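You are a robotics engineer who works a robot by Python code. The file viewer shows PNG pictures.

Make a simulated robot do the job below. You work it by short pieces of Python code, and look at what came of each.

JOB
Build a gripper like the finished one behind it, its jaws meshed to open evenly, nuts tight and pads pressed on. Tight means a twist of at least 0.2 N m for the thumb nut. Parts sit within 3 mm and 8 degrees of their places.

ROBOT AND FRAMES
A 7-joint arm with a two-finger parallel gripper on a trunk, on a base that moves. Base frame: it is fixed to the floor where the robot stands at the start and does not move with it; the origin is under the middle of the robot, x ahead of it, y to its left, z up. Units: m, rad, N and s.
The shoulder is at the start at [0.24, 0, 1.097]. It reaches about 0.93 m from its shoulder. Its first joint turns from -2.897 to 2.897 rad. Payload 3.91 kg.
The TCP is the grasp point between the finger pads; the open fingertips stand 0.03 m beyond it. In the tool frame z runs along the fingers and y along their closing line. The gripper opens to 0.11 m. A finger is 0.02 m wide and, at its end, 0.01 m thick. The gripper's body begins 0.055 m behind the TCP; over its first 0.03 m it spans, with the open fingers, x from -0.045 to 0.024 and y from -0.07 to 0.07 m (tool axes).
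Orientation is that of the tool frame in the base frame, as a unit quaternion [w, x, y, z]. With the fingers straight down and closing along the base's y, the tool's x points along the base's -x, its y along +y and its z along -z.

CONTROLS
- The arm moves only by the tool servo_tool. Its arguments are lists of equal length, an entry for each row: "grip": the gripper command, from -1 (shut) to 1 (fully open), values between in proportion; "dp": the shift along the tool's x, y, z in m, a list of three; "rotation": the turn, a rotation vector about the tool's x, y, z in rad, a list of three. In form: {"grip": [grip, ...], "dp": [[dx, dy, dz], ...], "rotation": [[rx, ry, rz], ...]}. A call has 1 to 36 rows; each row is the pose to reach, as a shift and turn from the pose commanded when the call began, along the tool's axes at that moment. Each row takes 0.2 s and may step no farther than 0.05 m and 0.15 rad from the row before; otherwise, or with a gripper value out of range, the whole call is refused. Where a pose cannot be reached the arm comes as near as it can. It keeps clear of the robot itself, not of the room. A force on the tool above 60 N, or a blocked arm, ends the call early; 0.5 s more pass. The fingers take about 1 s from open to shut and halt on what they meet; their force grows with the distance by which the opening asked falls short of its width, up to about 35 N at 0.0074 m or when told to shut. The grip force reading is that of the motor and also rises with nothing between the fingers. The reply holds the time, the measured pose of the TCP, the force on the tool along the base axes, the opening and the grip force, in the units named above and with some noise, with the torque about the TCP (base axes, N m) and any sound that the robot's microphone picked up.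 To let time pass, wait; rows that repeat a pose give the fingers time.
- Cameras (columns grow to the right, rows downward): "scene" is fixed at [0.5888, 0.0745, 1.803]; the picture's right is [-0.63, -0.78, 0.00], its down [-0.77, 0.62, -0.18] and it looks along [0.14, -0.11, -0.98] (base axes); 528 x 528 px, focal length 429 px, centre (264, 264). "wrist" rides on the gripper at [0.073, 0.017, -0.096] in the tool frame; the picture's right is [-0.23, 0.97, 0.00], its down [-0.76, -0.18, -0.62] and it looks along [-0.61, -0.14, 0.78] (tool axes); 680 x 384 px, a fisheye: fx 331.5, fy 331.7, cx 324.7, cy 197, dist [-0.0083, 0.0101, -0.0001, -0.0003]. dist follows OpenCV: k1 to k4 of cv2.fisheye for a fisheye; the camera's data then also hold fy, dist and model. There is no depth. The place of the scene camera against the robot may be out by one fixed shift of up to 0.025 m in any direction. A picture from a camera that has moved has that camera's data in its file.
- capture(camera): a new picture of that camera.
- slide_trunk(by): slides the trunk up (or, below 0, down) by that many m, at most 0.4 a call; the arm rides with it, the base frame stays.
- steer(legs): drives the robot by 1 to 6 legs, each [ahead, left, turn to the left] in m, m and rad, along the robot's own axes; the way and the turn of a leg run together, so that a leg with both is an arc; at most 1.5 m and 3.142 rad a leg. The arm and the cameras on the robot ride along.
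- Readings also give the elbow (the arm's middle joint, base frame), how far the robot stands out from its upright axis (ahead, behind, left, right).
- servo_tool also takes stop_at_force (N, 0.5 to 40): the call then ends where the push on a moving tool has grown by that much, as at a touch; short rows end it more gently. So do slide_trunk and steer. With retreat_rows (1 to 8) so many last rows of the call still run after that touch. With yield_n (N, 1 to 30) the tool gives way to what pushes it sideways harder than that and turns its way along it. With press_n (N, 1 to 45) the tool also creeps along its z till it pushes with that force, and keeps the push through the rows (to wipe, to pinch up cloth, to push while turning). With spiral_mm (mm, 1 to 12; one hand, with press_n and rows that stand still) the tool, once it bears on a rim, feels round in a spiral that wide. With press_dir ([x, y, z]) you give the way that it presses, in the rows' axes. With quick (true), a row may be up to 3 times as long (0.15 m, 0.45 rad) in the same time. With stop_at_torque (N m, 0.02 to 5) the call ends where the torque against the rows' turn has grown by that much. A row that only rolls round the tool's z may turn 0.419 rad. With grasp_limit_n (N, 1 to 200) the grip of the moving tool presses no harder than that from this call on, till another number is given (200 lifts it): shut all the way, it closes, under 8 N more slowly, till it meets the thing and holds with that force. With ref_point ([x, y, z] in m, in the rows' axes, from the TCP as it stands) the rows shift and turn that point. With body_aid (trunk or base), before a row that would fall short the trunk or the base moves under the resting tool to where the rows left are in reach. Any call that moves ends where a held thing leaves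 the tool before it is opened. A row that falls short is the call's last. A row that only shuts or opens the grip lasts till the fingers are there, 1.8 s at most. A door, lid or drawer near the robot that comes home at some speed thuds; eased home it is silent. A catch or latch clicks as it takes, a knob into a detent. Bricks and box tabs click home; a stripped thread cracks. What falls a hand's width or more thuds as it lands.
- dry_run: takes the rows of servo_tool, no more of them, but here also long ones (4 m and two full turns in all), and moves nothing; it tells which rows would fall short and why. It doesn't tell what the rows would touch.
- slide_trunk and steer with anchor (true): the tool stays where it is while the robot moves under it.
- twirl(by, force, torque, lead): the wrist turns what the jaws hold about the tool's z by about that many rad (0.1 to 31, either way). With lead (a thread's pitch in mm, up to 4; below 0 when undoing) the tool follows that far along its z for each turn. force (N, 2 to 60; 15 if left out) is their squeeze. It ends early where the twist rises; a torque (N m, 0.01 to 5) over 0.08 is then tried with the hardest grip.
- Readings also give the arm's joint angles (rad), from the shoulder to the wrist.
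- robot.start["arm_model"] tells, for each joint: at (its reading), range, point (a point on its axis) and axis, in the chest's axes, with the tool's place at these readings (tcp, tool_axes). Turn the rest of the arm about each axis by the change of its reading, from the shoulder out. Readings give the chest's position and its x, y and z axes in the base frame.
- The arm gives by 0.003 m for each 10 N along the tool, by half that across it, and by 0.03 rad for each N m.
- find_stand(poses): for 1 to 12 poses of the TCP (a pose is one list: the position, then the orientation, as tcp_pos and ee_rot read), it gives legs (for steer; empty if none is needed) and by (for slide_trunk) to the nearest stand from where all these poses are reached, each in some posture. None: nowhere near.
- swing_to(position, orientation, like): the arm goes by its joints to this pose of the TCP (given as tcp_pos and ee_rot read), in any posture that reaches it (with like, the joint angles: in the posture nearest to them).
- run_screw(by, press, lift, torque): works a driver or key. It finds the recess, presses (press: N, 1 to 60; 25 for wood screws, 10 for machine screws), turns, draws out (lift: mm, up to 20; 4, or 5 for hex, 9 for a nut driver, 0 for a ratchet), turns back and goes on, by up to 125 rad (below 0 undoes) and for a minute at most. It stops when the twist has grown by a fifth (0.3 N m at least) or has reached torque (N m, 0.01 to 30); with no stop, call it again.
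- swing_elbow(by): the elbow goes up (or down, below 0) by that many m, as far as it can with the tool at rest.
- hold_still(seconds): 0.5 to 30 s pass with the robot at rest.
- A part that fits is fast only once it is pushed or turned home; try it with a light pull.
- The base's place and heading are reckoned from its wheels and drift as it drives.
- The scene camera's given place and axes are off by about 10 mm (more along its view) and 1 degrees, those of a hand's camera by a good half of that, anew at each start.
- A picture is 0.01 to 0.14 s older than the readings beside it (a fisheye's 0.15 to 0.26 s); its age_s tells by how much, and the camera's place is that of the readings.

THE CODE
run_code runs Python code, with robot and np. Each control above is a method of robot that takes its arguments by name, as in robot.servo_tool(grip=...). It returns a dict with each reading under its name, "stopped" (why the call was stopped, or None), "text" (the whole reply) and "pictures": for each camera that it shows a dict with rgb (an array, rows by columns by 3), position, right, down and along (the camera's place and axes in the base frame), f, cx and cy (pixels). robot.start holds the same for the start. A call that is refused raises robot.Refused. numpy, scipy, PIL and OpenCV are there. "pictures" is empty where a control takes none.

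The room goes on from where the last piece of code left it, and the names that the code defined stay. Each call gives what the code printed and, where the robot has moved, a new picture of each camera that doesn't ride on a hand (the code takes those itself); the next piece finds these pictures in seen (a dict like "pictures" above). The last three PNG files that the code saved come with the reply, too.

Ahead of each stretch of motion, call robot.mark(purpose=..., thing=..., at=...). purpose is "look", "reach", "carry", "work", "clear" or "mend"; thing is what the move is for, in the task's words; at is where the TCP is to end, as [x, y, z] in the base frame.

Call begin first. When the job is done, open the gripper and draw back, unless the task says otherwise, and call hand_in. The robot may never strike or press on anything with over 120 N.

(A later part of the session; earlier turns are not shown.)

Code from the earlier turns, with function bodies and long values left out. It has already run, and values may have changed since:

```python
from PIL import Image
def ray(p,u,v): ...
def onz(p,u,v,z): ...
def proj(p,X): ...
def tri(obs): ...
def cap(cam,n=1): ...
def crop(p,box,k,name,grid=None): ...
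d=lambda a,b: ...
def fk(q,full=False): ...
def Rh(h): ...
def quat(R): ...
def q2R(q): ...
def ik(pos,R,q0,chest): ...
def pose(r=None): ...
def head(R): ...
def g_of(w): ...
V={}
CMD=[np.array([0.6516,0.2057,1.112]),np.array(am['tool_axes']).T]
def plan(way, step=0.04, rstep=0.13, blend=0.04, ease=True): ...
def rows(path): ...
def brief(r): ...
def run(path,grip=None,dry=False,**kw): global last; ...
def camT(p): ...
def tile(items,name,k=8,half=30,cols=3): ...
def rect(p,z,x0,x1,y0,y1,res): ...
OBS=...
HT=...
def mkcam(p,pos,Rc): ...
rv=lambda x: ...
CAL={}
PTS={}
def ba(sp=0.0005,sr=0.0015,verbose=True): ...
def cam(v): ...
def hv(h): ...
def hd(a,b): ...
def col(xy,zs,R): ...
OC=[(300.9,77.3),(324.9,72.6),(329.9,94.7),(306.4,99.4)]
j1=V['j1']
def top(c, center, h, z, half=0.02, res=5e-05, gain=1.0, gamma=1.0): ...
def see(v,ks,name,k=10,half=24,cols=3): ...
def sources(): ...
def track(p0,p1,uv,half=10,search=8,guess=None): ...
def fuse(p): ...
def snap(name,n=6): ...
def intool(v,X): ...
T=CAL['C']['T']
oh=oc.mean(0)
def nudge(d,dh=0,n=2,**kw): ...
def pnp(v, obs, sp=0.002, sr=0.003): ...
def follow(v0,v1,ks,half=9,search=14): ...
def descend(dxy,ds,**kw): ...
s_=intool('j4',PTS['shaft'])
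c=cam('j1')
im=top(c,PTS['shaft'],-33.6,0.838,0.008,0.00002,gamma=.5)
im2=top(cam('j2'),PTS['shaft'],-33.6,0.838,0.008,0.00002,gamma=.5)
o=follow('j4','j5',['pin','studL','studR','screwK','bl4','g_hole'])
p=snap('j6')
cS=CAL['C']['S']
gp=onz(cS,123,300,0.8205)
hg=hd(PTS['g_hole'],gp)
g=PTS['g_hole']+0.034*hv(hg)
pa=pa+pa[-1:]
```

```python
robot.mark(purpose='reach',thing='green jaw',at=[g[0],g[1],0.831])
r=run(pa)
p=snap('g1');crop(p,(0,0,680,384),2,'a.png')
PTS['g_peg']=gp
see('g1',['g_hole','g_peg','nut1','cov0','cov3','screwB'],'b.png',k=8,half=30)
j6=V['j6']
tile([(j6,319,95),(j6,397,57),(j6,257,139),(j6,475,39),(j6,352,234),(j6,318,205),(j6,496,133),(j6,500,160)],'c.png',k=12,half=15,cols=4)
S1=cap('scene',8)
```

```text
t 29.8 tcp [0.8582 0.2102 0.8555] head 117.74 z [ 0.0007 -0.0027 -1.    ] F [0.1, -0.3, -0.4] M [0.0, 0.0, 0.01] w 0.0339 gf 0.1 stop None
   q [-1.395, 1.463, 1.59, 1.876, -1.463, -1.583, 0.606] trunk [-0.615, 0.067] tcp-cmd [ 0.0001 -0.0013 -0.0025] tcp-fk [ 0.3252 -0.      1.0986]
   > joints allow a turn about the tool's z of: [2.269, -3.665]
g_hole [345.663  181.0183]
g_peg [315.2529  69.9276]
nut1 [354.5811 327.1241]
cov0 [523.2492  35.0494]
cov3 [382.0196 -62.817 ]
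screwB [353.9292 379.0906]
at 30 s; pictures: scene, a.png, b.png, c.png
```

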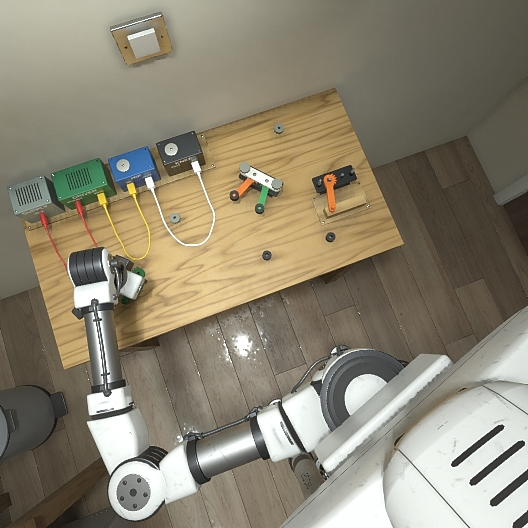

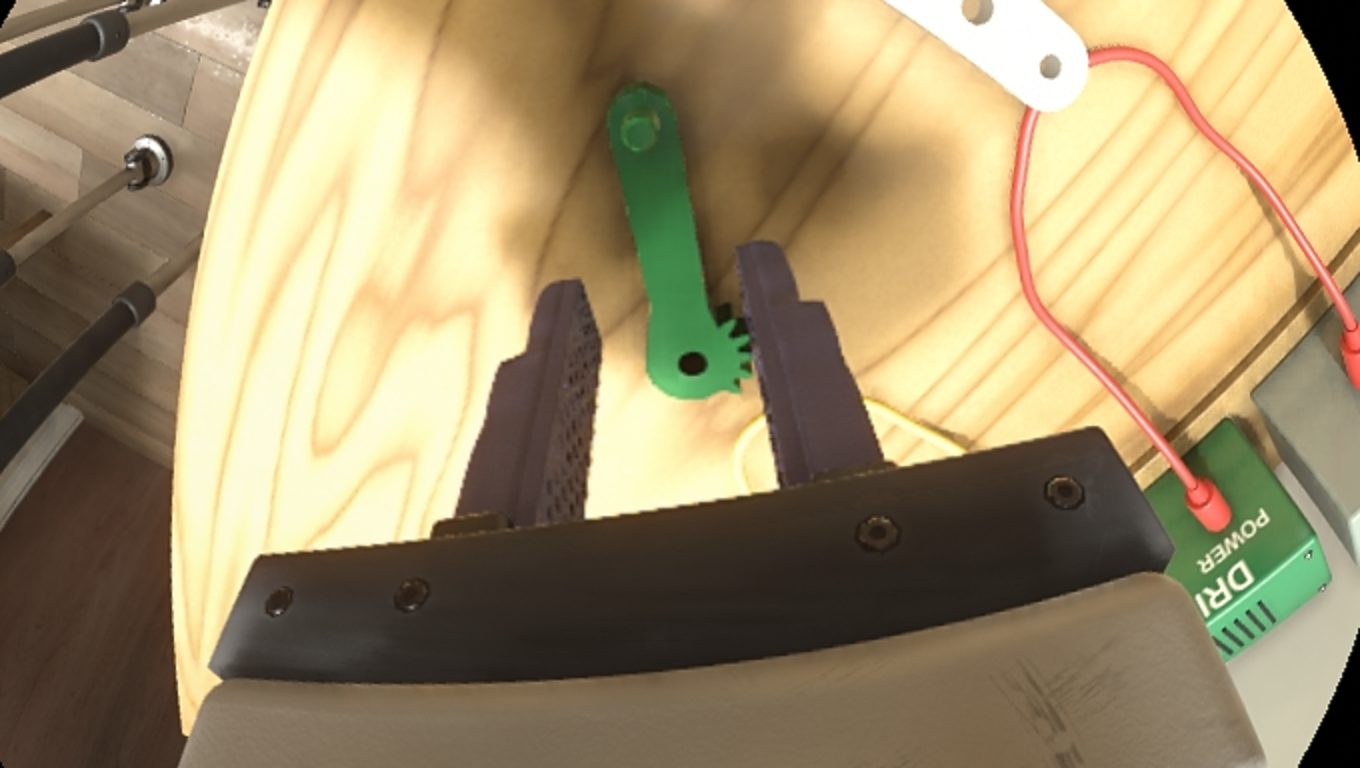

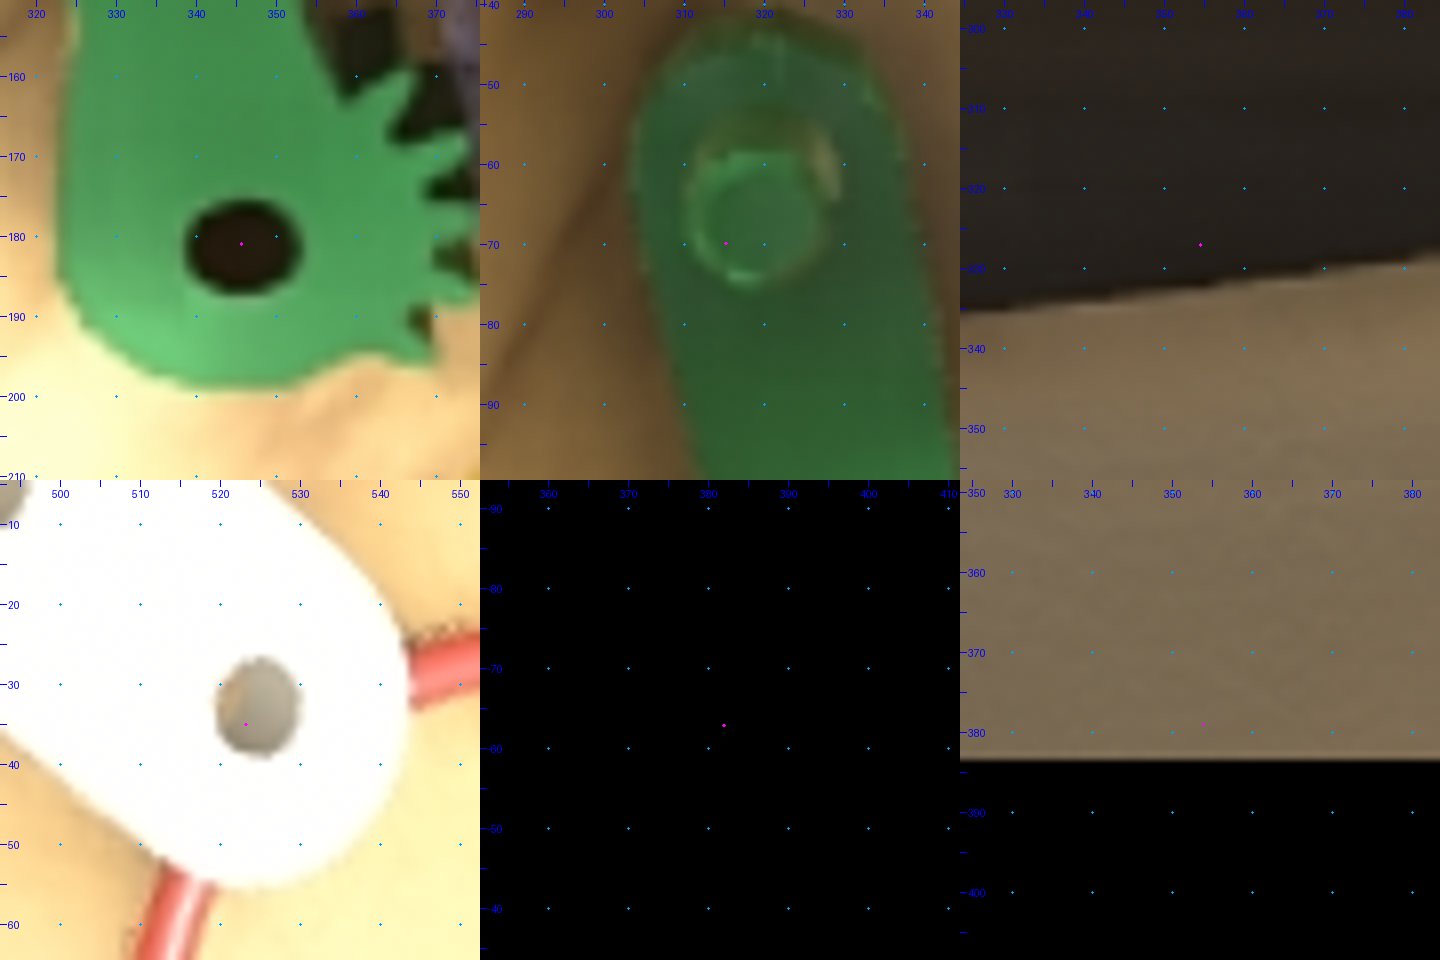

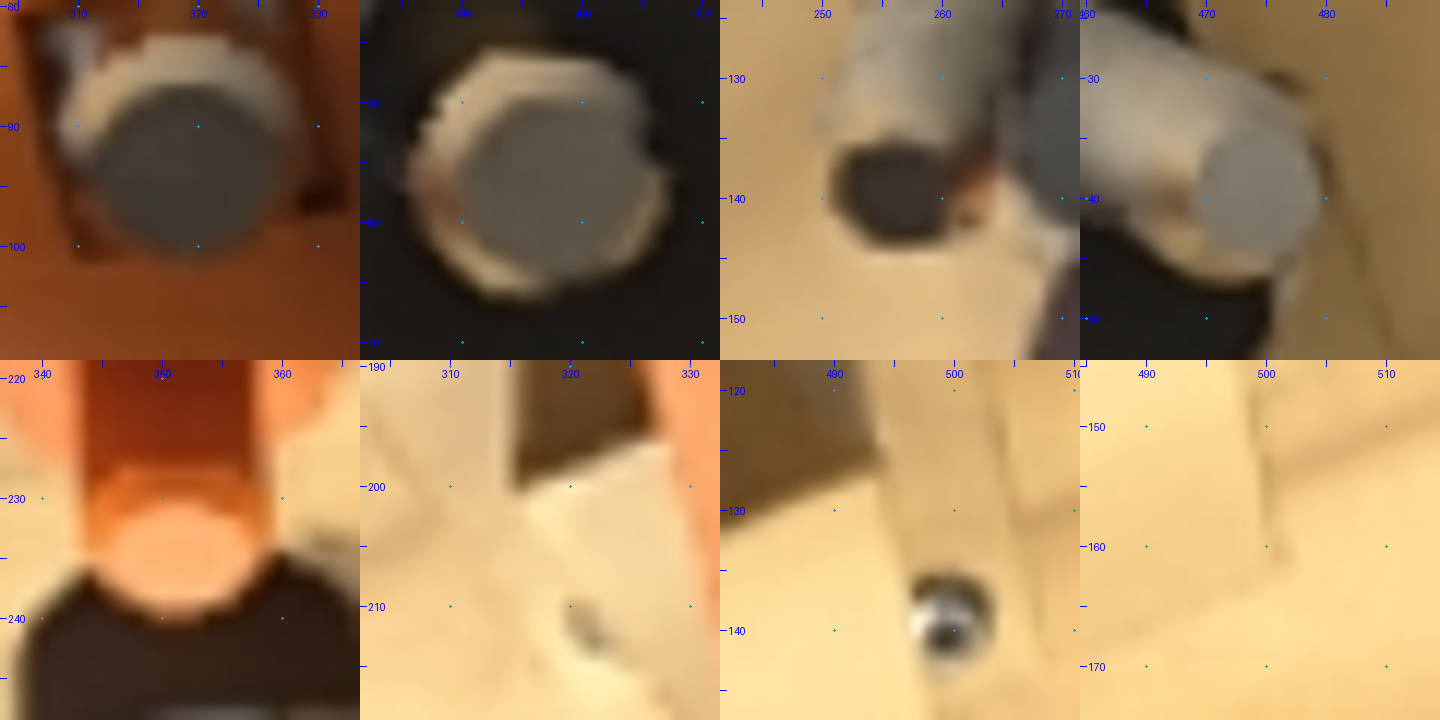

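```python
for k,a in dict(shaft=(319,94),pin=(397.5,57),studL=(256.2,139.6),studR=(474.3,39.6),bl1=(315.4,200.7),bl4=(493.8,126.8),screwK=(499.7,139),bl3=(501.7,161.6)).items(): OBS[k]['j6']=a
OBS['opeg2']={'j6':(351.3,235)};PTS['opeg2']=np.array([0.706,-0.263,0.8505]);HT['opeg2']=(.0505,.0006)
OBS['g_hole']['g1']=(345.8,181.4);OBS['g_peg']={'g1':(319,66.8),'S':(123,300)};HT['g_peg']=(.0205,.0006);OBS['cov0']['g1']=(524.7,32.9)
for k in ('bl1','bl2','bl3','bl4'):HT[k]=(.0295,.0007)
HT['shaft']=HT['pin']=(.0445,.0007)
del OBS['studL']['w1'],OBS['studR']['w1']
ba(sp=0.0012,sr=0.003,verbose=['shaft','pin','studL','studR','opeg2','g_hole','g_peg','cov0'])
print('jig',hd(PTS['studL'],PTS['studR'])+90,hd(PTS['shaft'],PTS['pin'])+90,'orange',hd(PTS['opeg2'],PTS['shaft']),np.linalg.norm((PTS['opeg2']-PTS['shaft'])[:2]))
c=cam('g1');H=onz(c,345.8,181.4,.808);pg=onz(c,319,66.8,.8205);hg=hd(H,pg);print(hg,np.linalg.norm((H-pg)[:2]))
for uv in [(366.5,159.5),(373.5,168),(375.5,178),(374,187.5),(369,195.5)]:
    d_=Rh(hg+180).T@(onz(c,*uv,.808)-H);print(uv,np.linalg.norm(d_)*1000,np.degrees(np.arctan2(d_[1],d_[0])))
print('hole dia',np.linalg.norm(onz(c,338.4,181.4,.808)-onz(c,353.2,181.4,.808)))
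print(intool('g1',H),intool('g1',pg))
```

```text
cost 46.35571427098369 dof 188
HE [ 0.0028 -0.0024 -0.0079  0.0028 -0.0069 -0.0006] [0.0006 0.0003 0.0009 0.0024 0.0018 0.0019]
S [-0.0053 -0.0001 -0.0051 -0.0027  0.0262  0.0026]
zt 0.7999774493816005 0.0004812576519590475 fing [-0.0007  0.0008  0.0002]
g1 [-0.0001 -0.0004 -0.0006 -0.0002  0.0003  0.0002]
j1 [-0.0004  0.003   0.001   0.0002  0.0008 -0.0106]
j2 [-0.0002 -0.0003  0.0002 -0.0007 -0.0003 -0.0007]
j3 [-0.0002 -0.0006  0.0004 -0.0016  0.0008  0.    ]
j4 [-0.0001 -0.0002  0.0002 -0.0009  0.0003  0.0008]
j5 [-0.0002  0.0001 -0.0001 -0.0006 -0.0001  0.0015]
j6 [ 0.0008  0.0001 -0.     -0.     -0.0015 -0.0001]
o1 [-0.0001 -0.0004 -0.0007 -0.0004 -0.      0.0008]
o2 [ 0.0004 -0.0006 -0.0005  0.0023 -0.0002  0.0019]
o3 [ 0.0003  0.0001 -0.0009  0.0001  0.0002 -0.0005]
w1 [-0.0003  0.0003  0.0013  0.0024 -0.0003  0.0004]
g_hole [0.8737 0.1816 0.8089] sd [0.0007 0.0008 0.0007] {'S': [0.1, -0.0], 'w1': [-0.2, 0.1], 'j1': [0.2, -0.0], 'j2': [-0.1, -0.1], 'j3': [-0.1, -0.0], 'j4': [0.1, -0.0], 'j5': [0.1, -0.0], 'g1': [0.1, -0.1]}
cov0 [0.9359 0.2919 0.8062] sd [0.0015 0.0011 0.0017] {'S': [0.1, -0.1], 'w1': [0.3, -0.2], 'g1': [-0.0, 0.1]}
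studL [ 0.7722 -0.278   0.8604] sd [0.0006 0.0008 0.0012] {'S': [-0.0, 0.1], 'j2': [-0.1, -0.2], 'j3': [-0.0, -0.1], 'j4': [-0.2, 0.1], 'j6': [0.2, 0.2]}
studR [ 0.7448 -0.3573  0.8585] sd [0.0009 0.0007 0.0015] {'S': [0.1, -0.1], 'j2': [-0.2, 0.1], 'j3': [0.1, 0.1], 'j4': [0.1, 0.1], 'j5': [0.2, 0.0], 'j6': [-0.3, -0.3]}
shaft [ 0.7638 -0.3017  0.8451] sd [0.0006 0.0006 0.0007] {'S': [-0.1, 0.2], 'w1': [-0.3, -0.1], 'j1': [-0.2, 0.2], 'j2': [0.2, 0.4], 'j4': [0.2, -0.2], 'j6': [-0.2, -0.4]}
pin [ 0.753  -0.3327  0.8445] sd [0.0007 0.0006 0.0007] {'S': [-0.1, 0.4], 'w1': [-0.0, -0.0], 'j1': [0.1, -0.1], 'j2': [-0.0, -0.1], 'j3': [-0.2, 0.2], 'j4': [-0.0, -0.1], 'j5': [-0.1, -0.1], 'j6': [0.3, 0.1]}
opeg2 [ 0.7055 -0.2616  0.8505] sd [0.0008 0.0008 0.0008] {'j6': [0.0, 0.0]}
g_peg [0.8428 0.2443 0.8203] sd [0.0008 0.0009 0.0008] {'g1': [-0.1, 0.0], 'S': [-0.5, -0.1]}
jig -19.094459530715298 -19.295340912462834 orange -34.53981135601268 0.07077464828772768
116.08133195840784 0.07063698799394423
(366.5, 159.5) 18.107464395308227 -132.3170514021166
(373.5, 168) 17.543433438298724 -110.00251464612349
(375.5, 178) 16.84247103309181 -86.90125354009007
(374, 187.5) 16.919800606065223 -64.12921040061212
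(369, 195.5) 17.191240447097734 -42.781068711694125
hole dia 0.008344894512226269
[-0.0329  0.0007  0.048 ] [0.0377 0.0026 0.0353]
at 30 s; pictures: none, as the robot has not moved
```

```python
g=H+0.034*hv(hg)
err=CMD[0]-cam('g1')['tcp'];print(err)
g[:2]+=err[:2]*0.5
robot.mark(purpose='reach',thing='green jaw',at=[g[0],g[1],0.831])
zs=[.853,.848,.843,.839,.836,.8345,.8335,.8325,.8315,.8305,.8295,.8285]
r=run(col(g,zs,hg),grip=g_of(0.028),stop_at_force=2.5)
p=snap('g2');crop(p,(200,20,460,260),4,'a.png')
```

```text
[0.0001 0.0017 0.0021]
t 32.8 tcp [0.8586 0.2125 0.8305] head 115.99 z [ 0.0028  0.0006 -1.    ] F [-0.3, 0.3, 1.5] M [-0.03, -0.01, -0.02] w 0.0282 gf 0.0 stop stopped in row 12: the force on the tool changed by as much as was asked; the commanded pose now lies on the row's line, as far along as the tool got
   q [-1.395, 1.426, 1.63, 1.861, -1.415, -1.555, 0.646] trunk [-0.615, 0.068] tcp-cmd [0. 0. 0.] tcp-fk [0.325  0.0007 1.1002]
   > joints allow a turn about the tool's z of: [2.269, -3.665]
   > stopped in row 12: the force on the tool changed by as much as was asked; the commanded pose now lies on the row's line, as far along as the tool got
at 33 s; pictures: scene, a.png
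```

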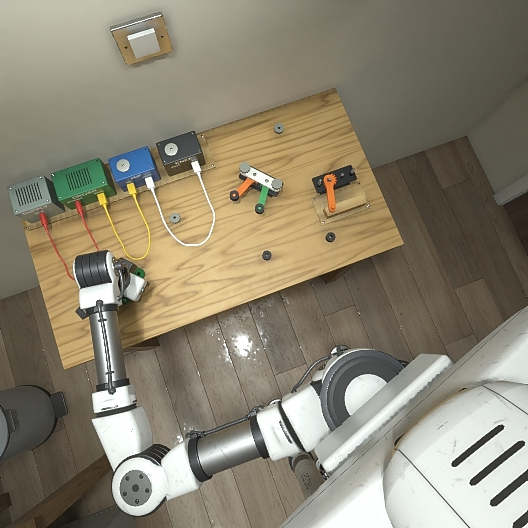

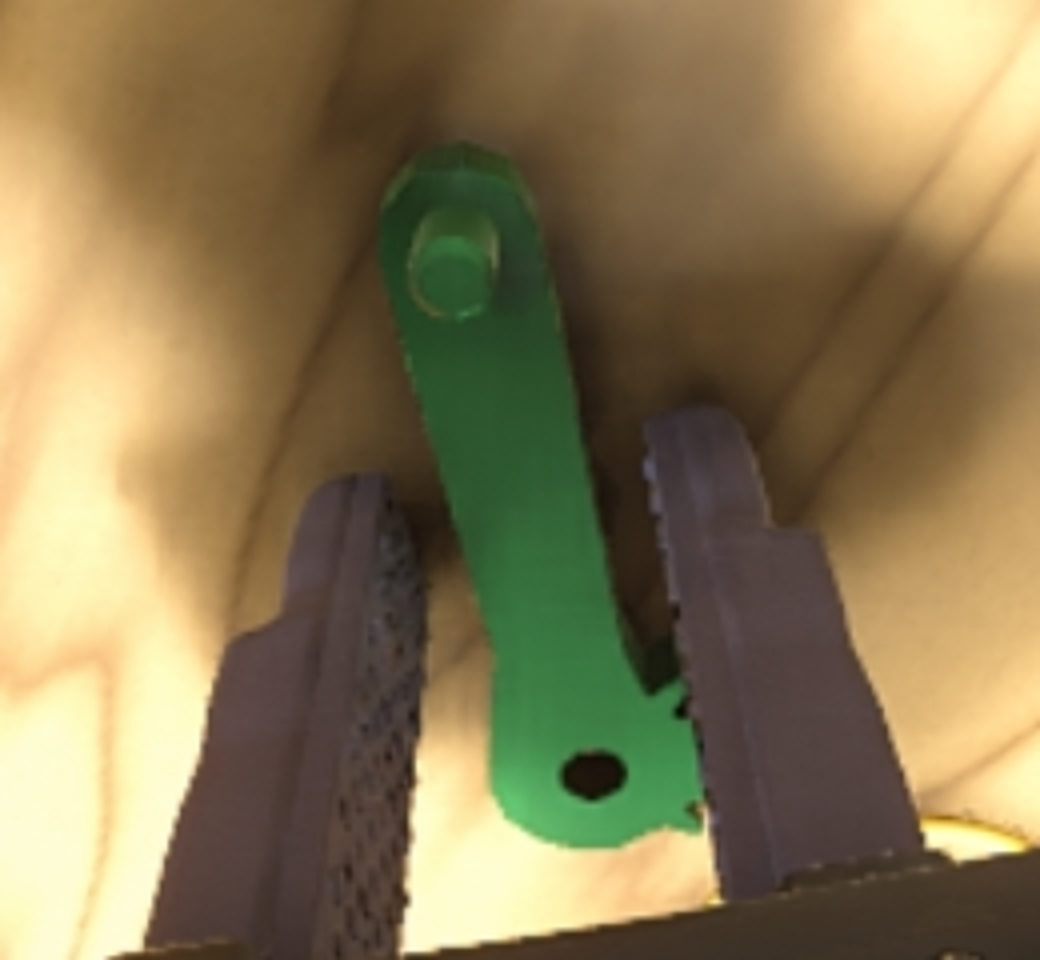

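```python
CMD[0]=np.array([g[0],g[1],0.8300]);CMD[1]=Rh(hg)
r=run(col(g,[.8308],hg),grip=-1)
p=snap('g3')
assert 0.012<r['gripper_width']<0.017
hG=176.2;t=PTS['pin']+0.034*hv(hG)
robot.mark(purpose='carry',thing='green jaw',at=[t[0],t[1],0.861])
pa=plan([((g[0]-.005,g[1]-.015,0.885),hg+4),((0.745,-0.15,0.915),hG-12),((t[0],t[1]+.004,0.912),hG),((t[0],t[1],0.879),hG)])
pa=pa[:-1]+col(t,[.880,.879],hG)
for p_,R_ in pa[-7:]:print(p_,head(R_))
r=run(pa)
p=snap('k1');crop(p,(0,0,680,384),2,'a.png')
tile([(V['g2'],348,213),(V['g2'],312,88),(V['g3'],348,213),(V['g3'],312,88),(p,348,213),(p,312,88)],'c.png',k=12,half=16,cols=4)
see('k1',['shaft','studL','studR','opeg2','bl1','bl2','bl3','bl4','screwK','screwJ','cBR','pin'],'b.png',k=10,half=18,cols=4)
```

```text
t 33.5 tcp [0.858  0.211  0.8315] head 115.99 z [ 0.0028  0.0006 -1.    ] F [-0.8, 0.0, 0.2] M [-0.03, 0.02, -0.02] w 0.0141 gf 35.2 stop None
   q [-1.395, 1.428, 1.628, 1.866, -1.417, -1.557, 0.642] trunk [-0.615, 0.068] tcp-cmd [-0.001  -0.0013  0.0007] tcp-fk [0.3249 0.0006 1.0996]
   > joints allow a turn about the tool's z of: [2.269, -3.665]
[ 0.7373 -0.2027  0.9141] 167.78534410831423
[ 0.7315 -0.2419  0.9134] 170.44807519076912
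[ 0.7257 -0.281   0.9128] 173.110806273224
[ 0.7212 -0.313   0.904 ] 175.77353735567888
[ 0.7193 -0.3279  0.8873] 176.2
[ 0.7191 -0.3305  0.88  ] 176.2
[ 0.7191 -0.3305  0.879 ] 176.2
t 37.8 tcp [ 0.7178 -0.3316  0.8792] head 175.87 z [-0.0018  0.0061 -1.    ] F [0.6, -0.4, 0.1] M [-0.04, 0.01, -0.01] w 0.0141 gf 34.6 stop None
   q [-0.161, 1.487, 1.56, 2.014, -1.503, -1.62, -1.78] trunk [-0.615, 0.068] tcp-cmd [-0.0013 -0.0011  0.0002] tcp-fk [0.324  0.0003 1.1   ]
   > joints allow a turn about the tool's z of: [4.712, -1.222]
shaft [407.8279 200.4182]
studL [457.7368 219.8062]
studR [298.1761 214.6085]
opeg2 [474.3646  88.8527]
bl1 [477.3498  99.1786]
bl2 [486.8863  56.1332]
bl3 [284.1491  40.4525]
bl4 [284.923  86.453]
screwK [270.9269  25.2541]
screwJ [483.8605  40.651 ]
cBR [255.086  333.3687]
pin [348.2734 198.1535]
at 38 s; pictures: scene, a.png, c.png, b.png
```

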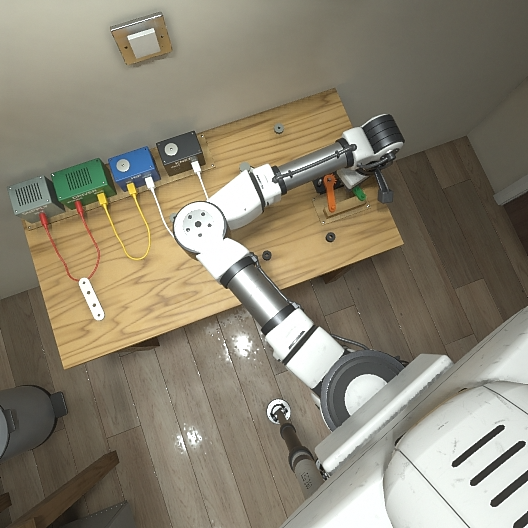

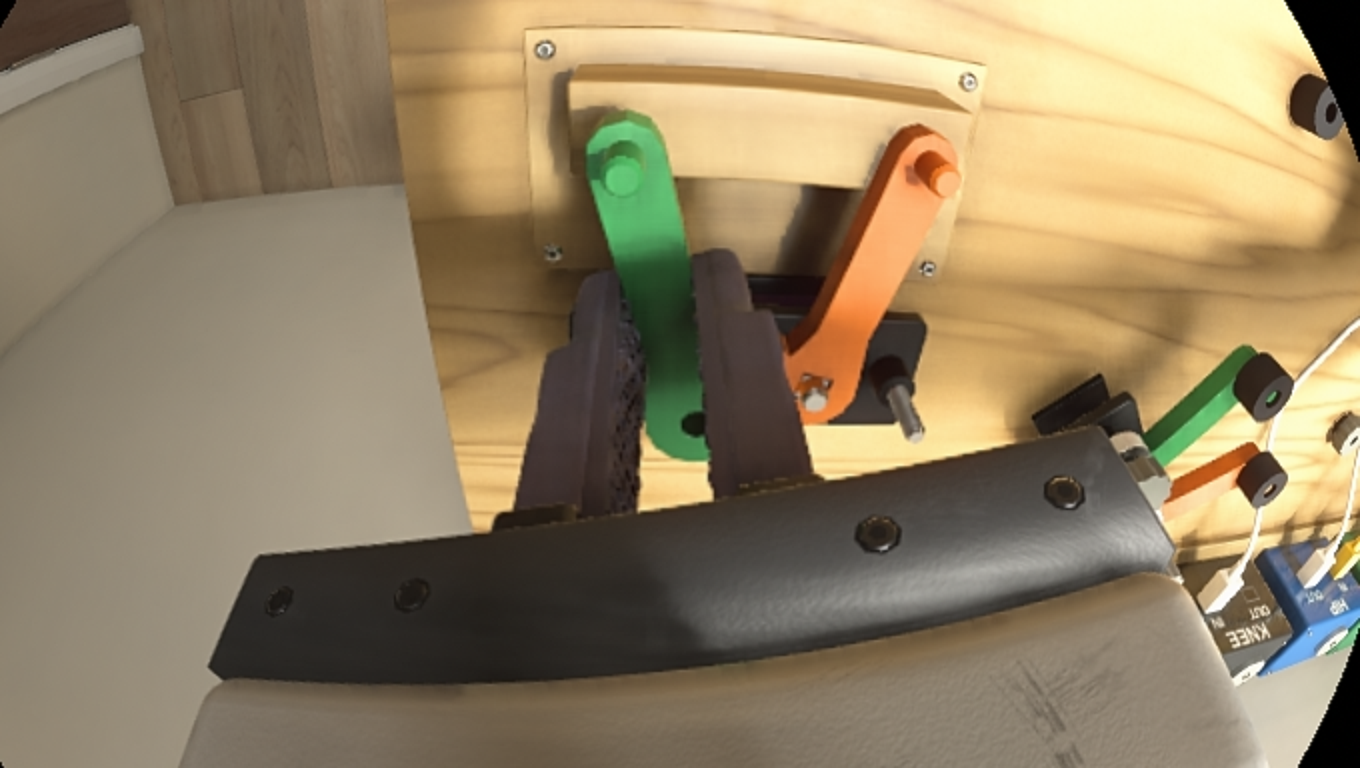

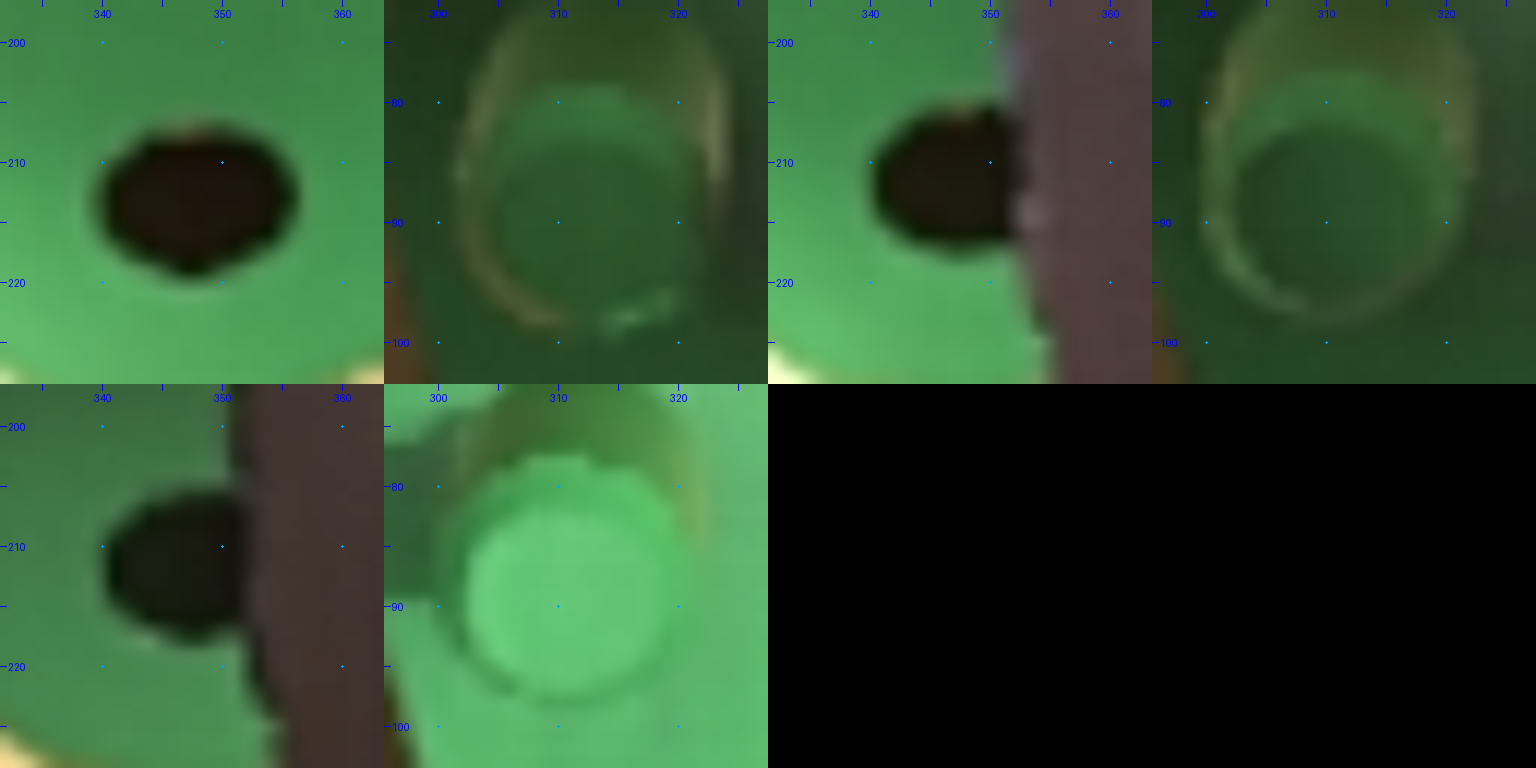

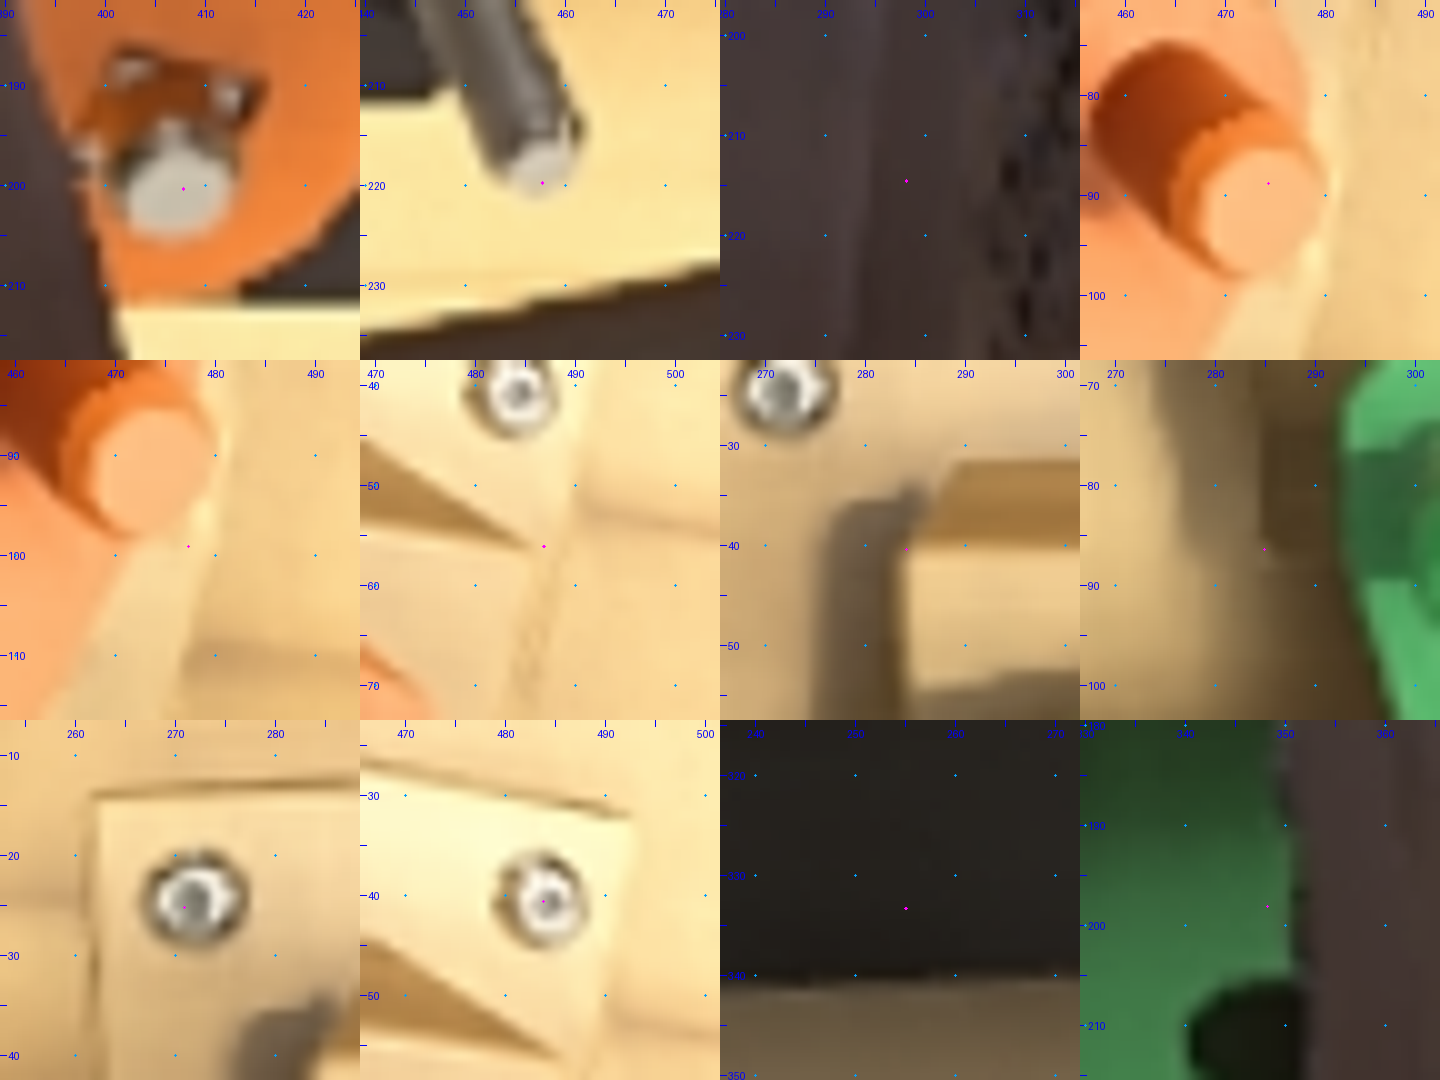

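```python
for k,a in dict(shaft=(407.1,200.9),studL=(457.4,218.5),opeg2=(473.5,91.3),bl2=(486.3,56.7),bl3=(284,40.3),screwK=(272,24.5),screwJ=(484,40.5)).items(): OBS[k]['k1']=a
HT['studL']=HT['studR']=(.0595,.001)
ba(sp=0.0012,sr=0.003,verbose=['shaft','pin','studL','studR','opeg2'])
T=CAL['C']['T']
print('jig',hd(PTS['studL'],PTS['studR'])+90,hd(PTS['shaft'],PTS['pin'])+90,'orange',hd(PTS['opeg2'],PTS['shaft']),np.linalg.norm((PTS['opeg2']-PTS['shaft'])[:2]))
for zz in (.022,.0228,.0235):
    gh=onz(T,348.3,211.5,zz);gp_=onz(T,310.5,89.3,zz-.0125);c=cam('k1')
    print(zz,gh,gp_,np.linalg.norm((gh-gp_)[:2]),'green heading',hd(c['R']@gp_,c['R']@gh),'off',intool('k1',PTS['pin'])-gh)
```

```text
cost 50.1905470451829 dof 204
HE [ 0.0028 -0.0024 -0.0077  0.0024 -0.0073 -0.001 ] [0.0006 0.0003 0.0008 0.0022 0.0017 0.0017]
S [-0.0049 -0.0002 -0.0052 -0.003   0.0263  0.0025]
zt 0.7999904964262526 0.00047984555393833293 fing [-0.0007  0.0008  0.0003]
g1 [-0.     -0.0005 -0.0005 -0.0003  0.0003  0.0002]
j1 [-0.0004  0.0029  0.0009 -0.      0.0006 -0.0103]
j2 [-0.0002 -0.0003  0.0001 -0.0008 -0.0005 -0.0006]
j3 [-0.0002 -0.0006  0.0003 -0.0017  0.0008  0.0003]
j4 [-0.0001 -0.0002  0.     -0.0009  0.0003  0.0011]
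j5 [-0.0002  0.0001 -0.0002 -0.0006  0.      0.0018]
j6 [ 0.0008  0.0001 -0.0002 -0.0003 -0.0013  0.0005]
k1 [ 0.      0.0001  0.0004  0.0016  0.0001 -0.0021]
o1 [-0.     -0.0004 -0.0007 -0.0006 -0.0001  0.0008]
o2 [ 0.0005 -0.0006 -0.0004  0.0022 -0.0002  0.0019]
o3 [ 0.0003  0.0001 -0.0009  0.0001  0.0002 -0.0005]
w1 [-0.0003  0.0003  0.0013  0.0018 -0.0002  0.0005]
studL [ 0.7721 -0.2777  0.8595] sd [0.0005 0.0005 0.0006] {'S': [-0.1, 0.4], 'j2': [-0.0, -0.2], 'j3': [-0.0, -0.1], 'j4': [-0.2, 0.1], 'j6': [0.2, 0.2], 'k1': [-0.1, 0.0]}
studR [ 0.7451 -0.3571  0.8591] sd [0.0007 0.0006 0.001 ] {'S': [0.0, -0.2], 'j2': [-0.3, 0.1], 'j3': [0.1, 0.0], 'j4': [0.1, 0.1], 'j5': [0.3, 0.0], 'j6': [-0.2, -0.2]}
shaft [ 0.7639 -0.3019  0.8453] sd [0.0005 0.0005 0.0006] {'S': [-0.0, 0.1], 'w1': [-0.4, 0.0], 'j1': [-0.1, 0.1], 'j2': [0.2, 0.3], 'j4': [0.2, -0.2], 'j6': [-0.3, -0.4], 'k1': [0.2, -0.1]}
pin [ 0.753  -0.3327  0.8445] sd [0.0006 0.0006 0.0007] {'S': [-0.1, 0.4], 'w1': [-0.0, -0.0], 'j1': [0.1, -0.1], 'j2': [-0.0, -0.1], 'j3': [-0.2, 0.2], 'j4': [0.0, -0.1], 'j5': [-0.1, -0.1], 'j6': [0.2, 0.2]}
opeg2 [ 0.7063 -0.2622  0.851 ] sd [0.0005 0.0005 0.0006] {'j6': [-0.0, -0.1], 'k1': [0.1, -0.1]}
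jig -18.78626120174674 -19.427293838710526 orange -34.51293309499771 0.06997624971140705
0.022 [-0.0328  0.0008  0.022 ] [ 0.0371 -0.      0.0095] 0.06986370471739582 green heading -3.2899717428074164 off [-0.0021  0.0001  0.0135]
0.0228 [-0.0334  0.0007  0.0228] [ 0.0368 -0.0001  0.0103] 0.07028277942156017 green heading -3.2813127413501086 off [-0.0015  0.0002  0.0127]
0.0235 [-0.034   0.0007  0.0235] [ 0.0366 -0.0002  0.011 ] 0.07064947113998356 green heading -3.273820400754408 off [-0.0008  0.0002  0.012 ]
at 38 s; pictures: none, as the robot has not moved
```

```python
gh=onz(T,348.3,211.5,.0225);gp_=onz(T,310.5,89.3,.010)
r=nudge([-.0017,.00015,.0032],dh=-0.1,n=3)
p=snap('k2')
KS=['shaft','studL','opeg2','bl2','screwK','screwJ']
o=follow('k1','k2',KS,half=7)
for k,a in o.items(): OBS[k]['k2']=a
c=pnp('k2',o);print('off',intool('k2',PTS['pin'])-gh,'head',hd(c['R']@gp_,c['R']@gh))
```

```text
t 38.6 tcp [ 0.7204 -0.3304  0.8762] head 175.87 z [-0.0018  0.0061 -1.    ] F [0.0, 0.4, 0.7] M [0.0, 0.01, -0.02] w 0.0141 gf 35.0 stop None
   q [-0.162, 1.482, 1.566, 2.011, -1.494, -1.616, -1.775] trunk [-0.615, 0.068] tcp-cmd [-0.0004  0.      0.0004] tcp-fk [0.3252 0.0016 1.1005]
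   > joints allow a turn about the tool's z of: [4.712, -1.222]
shaft [407.2082 201.2841] 0.97
studL [457.7791 219.632 ] 0.97
opeg2 [474.2612  89.5197] 0.97
bl2 [486.7728  54.6394] 0.95
screwK [269.6466  22.4653] 0.94
screwJ [484.694  38.761] 0.9
pnp [-0.0002  0.0002  0.0017  0.0017  0.0027 -0.0027] [-0.2 -0.1  0.1 -0.4  0.1  0.   0.4  0.1 -0.4  0.3  0.   0. ]
off [-0.     -0.0003  0.0108] head -3.2863225186259206
at 39 s; pictures: scene
```

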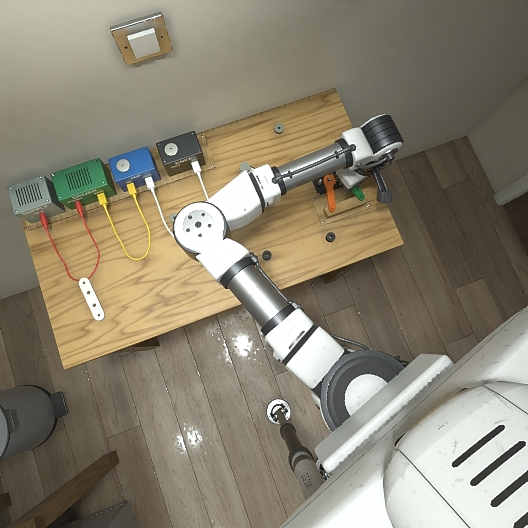

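```python
r=descend((0,-.0002),np.arange(1,17)*.00118,stop_at_force=6)
p=snap('k3');crop(p,(240,20,560,260),4,'a.png')
```

```text
t 42.4 tcp [ 0.7205 -0.332   0.8603] head 175.87 z [ 0.0001  0.004  -1.    ] F [-0.1, -0.3, 1.5] M [-0.01, -0.05, -0.02] w 0.0141 gf 35.1 stop stopped in row 16: the force on the tool changed by as much as was asked; the commanded pose now lies on the row's line, as far along as the tool got
   q [-0.164, 1.459, 1.592, 2.005, -1.463, -1.602, -1.77] trunk [-0.615, 0.067] tcp-cmd [0. 0. 0.] tcp-fk [ 0.3243 -0.0001  1.1   ]
   > joints allow a turn about the tool's z of: [4.712, -1.222]
   > stopped in row 16: the force on the tool changed by as much as was asked; the commanded pose now lies on the row's line, as far along as the tool got
at 42 s; pictures: scene, a.png
```

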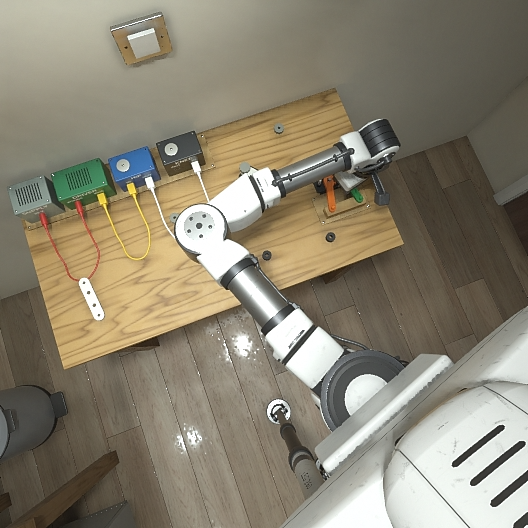

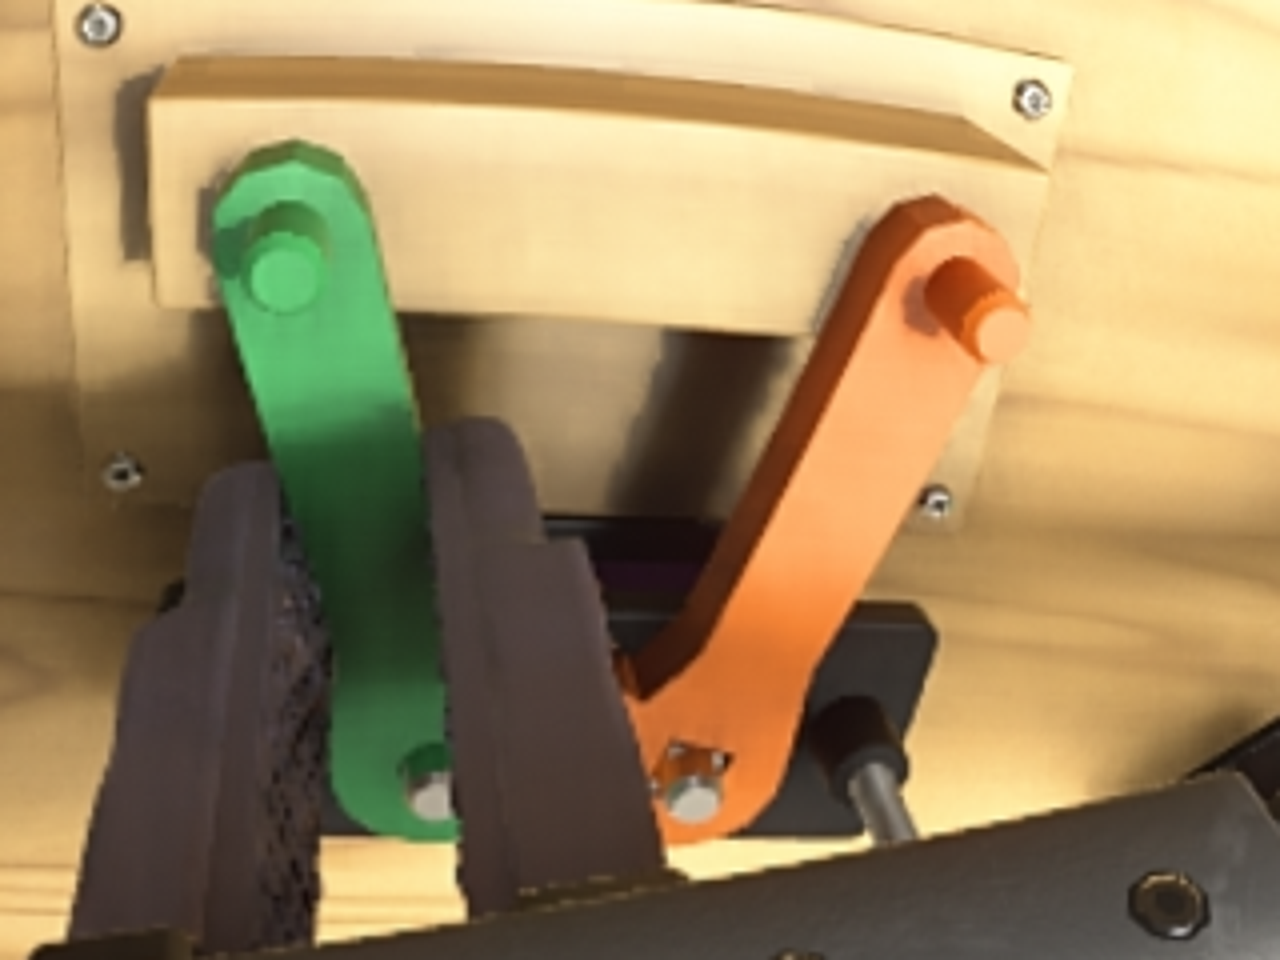

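```python
robot.mark(purpose='clear',thing='green jaw',at=[CMD[0][0],CMD[0][1],0.91])
r=run([(CMD[0].copy(),CMD[1].copy())],grip=g_of(0.040))
p=snap('k4');crop(p,(300,150,480,250),7,'c.png')
hc=hd(PTS['cov0'],PTS['cov3']);g=np.mean([PTS['cov%d'%i] for i in range(4)],0);g[2]=.858;print(hc,g)
robot.mark(purpose='reach',thing='cover plate',at=[g[0],g[1],0.831])
pa=plan([((CMD[0][0],CMD[0][1],0.915),176),((g[0]-.015,g[1]-.05,0.905),hc),(g,hc)],step=.045)
pa=pa+pa[-1:]
r=run(pa,grip=np.r_[[g_of(.04)]*3,[g_of(.046)]*(len(pa)-3)])
p=snap('c1');crop(p,(0,0,680,384),2,'a.png')
see('c1',['cov0','cov1','cov2','cov3'],'b.png',k=10,half=18,cols=4)
S2=cap('scene',8)
```

```text
t 43.2 tcp [ 0.7194 -0.3309  0.8608] head 175.87 z [ 0.0001  0.004  -1.    ] F [-0.9, 0.5, -0.3] M [-0.01, 0.01, -0.04] w 0.0399 gf 0.0 stop None
   q [-0.164, 1.459, 1.592, 2.011, -1.461, -1.602, -1.772] trunk [-0.615, 0.067] tcp-cmd [-0.0014 -0.0003  0.0005] tcp-fk [0.3249 0.0009 1.1003]
   > mean force: [0.13, -0.26, -0.07]
   > joints allow a turn about the tool's z of: [4.712, -1.222]
168.6505915720247 [0.8947 0.3    0.858 ]
t 47.4 tcp [0.8938 0.2983 0.8582] head 168.75 z [ 0.002  -0.0002 -1.    ] F [-0.2, -0.4, 0.0] M [0.0, 0.03, -0.01] w 0.0462 gf 0.1 stop None
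   q [-1.36, 1.447, 1.541, 1.583, -1.447, -1.597, -0.023] trunk [-0.615, 0.067] tcp-cmd [-0.0009 -0.0017  0.0002] tcp-fk [0.3245 0.0005 1.0997]
   > joints allow a turn about the tool's z of: [2.967, -3.142]
cov0 [349.5369 188.9454]
cov1 [341.2849 152.5217]
cov2 [325.7052  98.3394]
cov3 [315.324   50.8886]
at 47 s; pictures: scene, c.png, a.png, b.png
```

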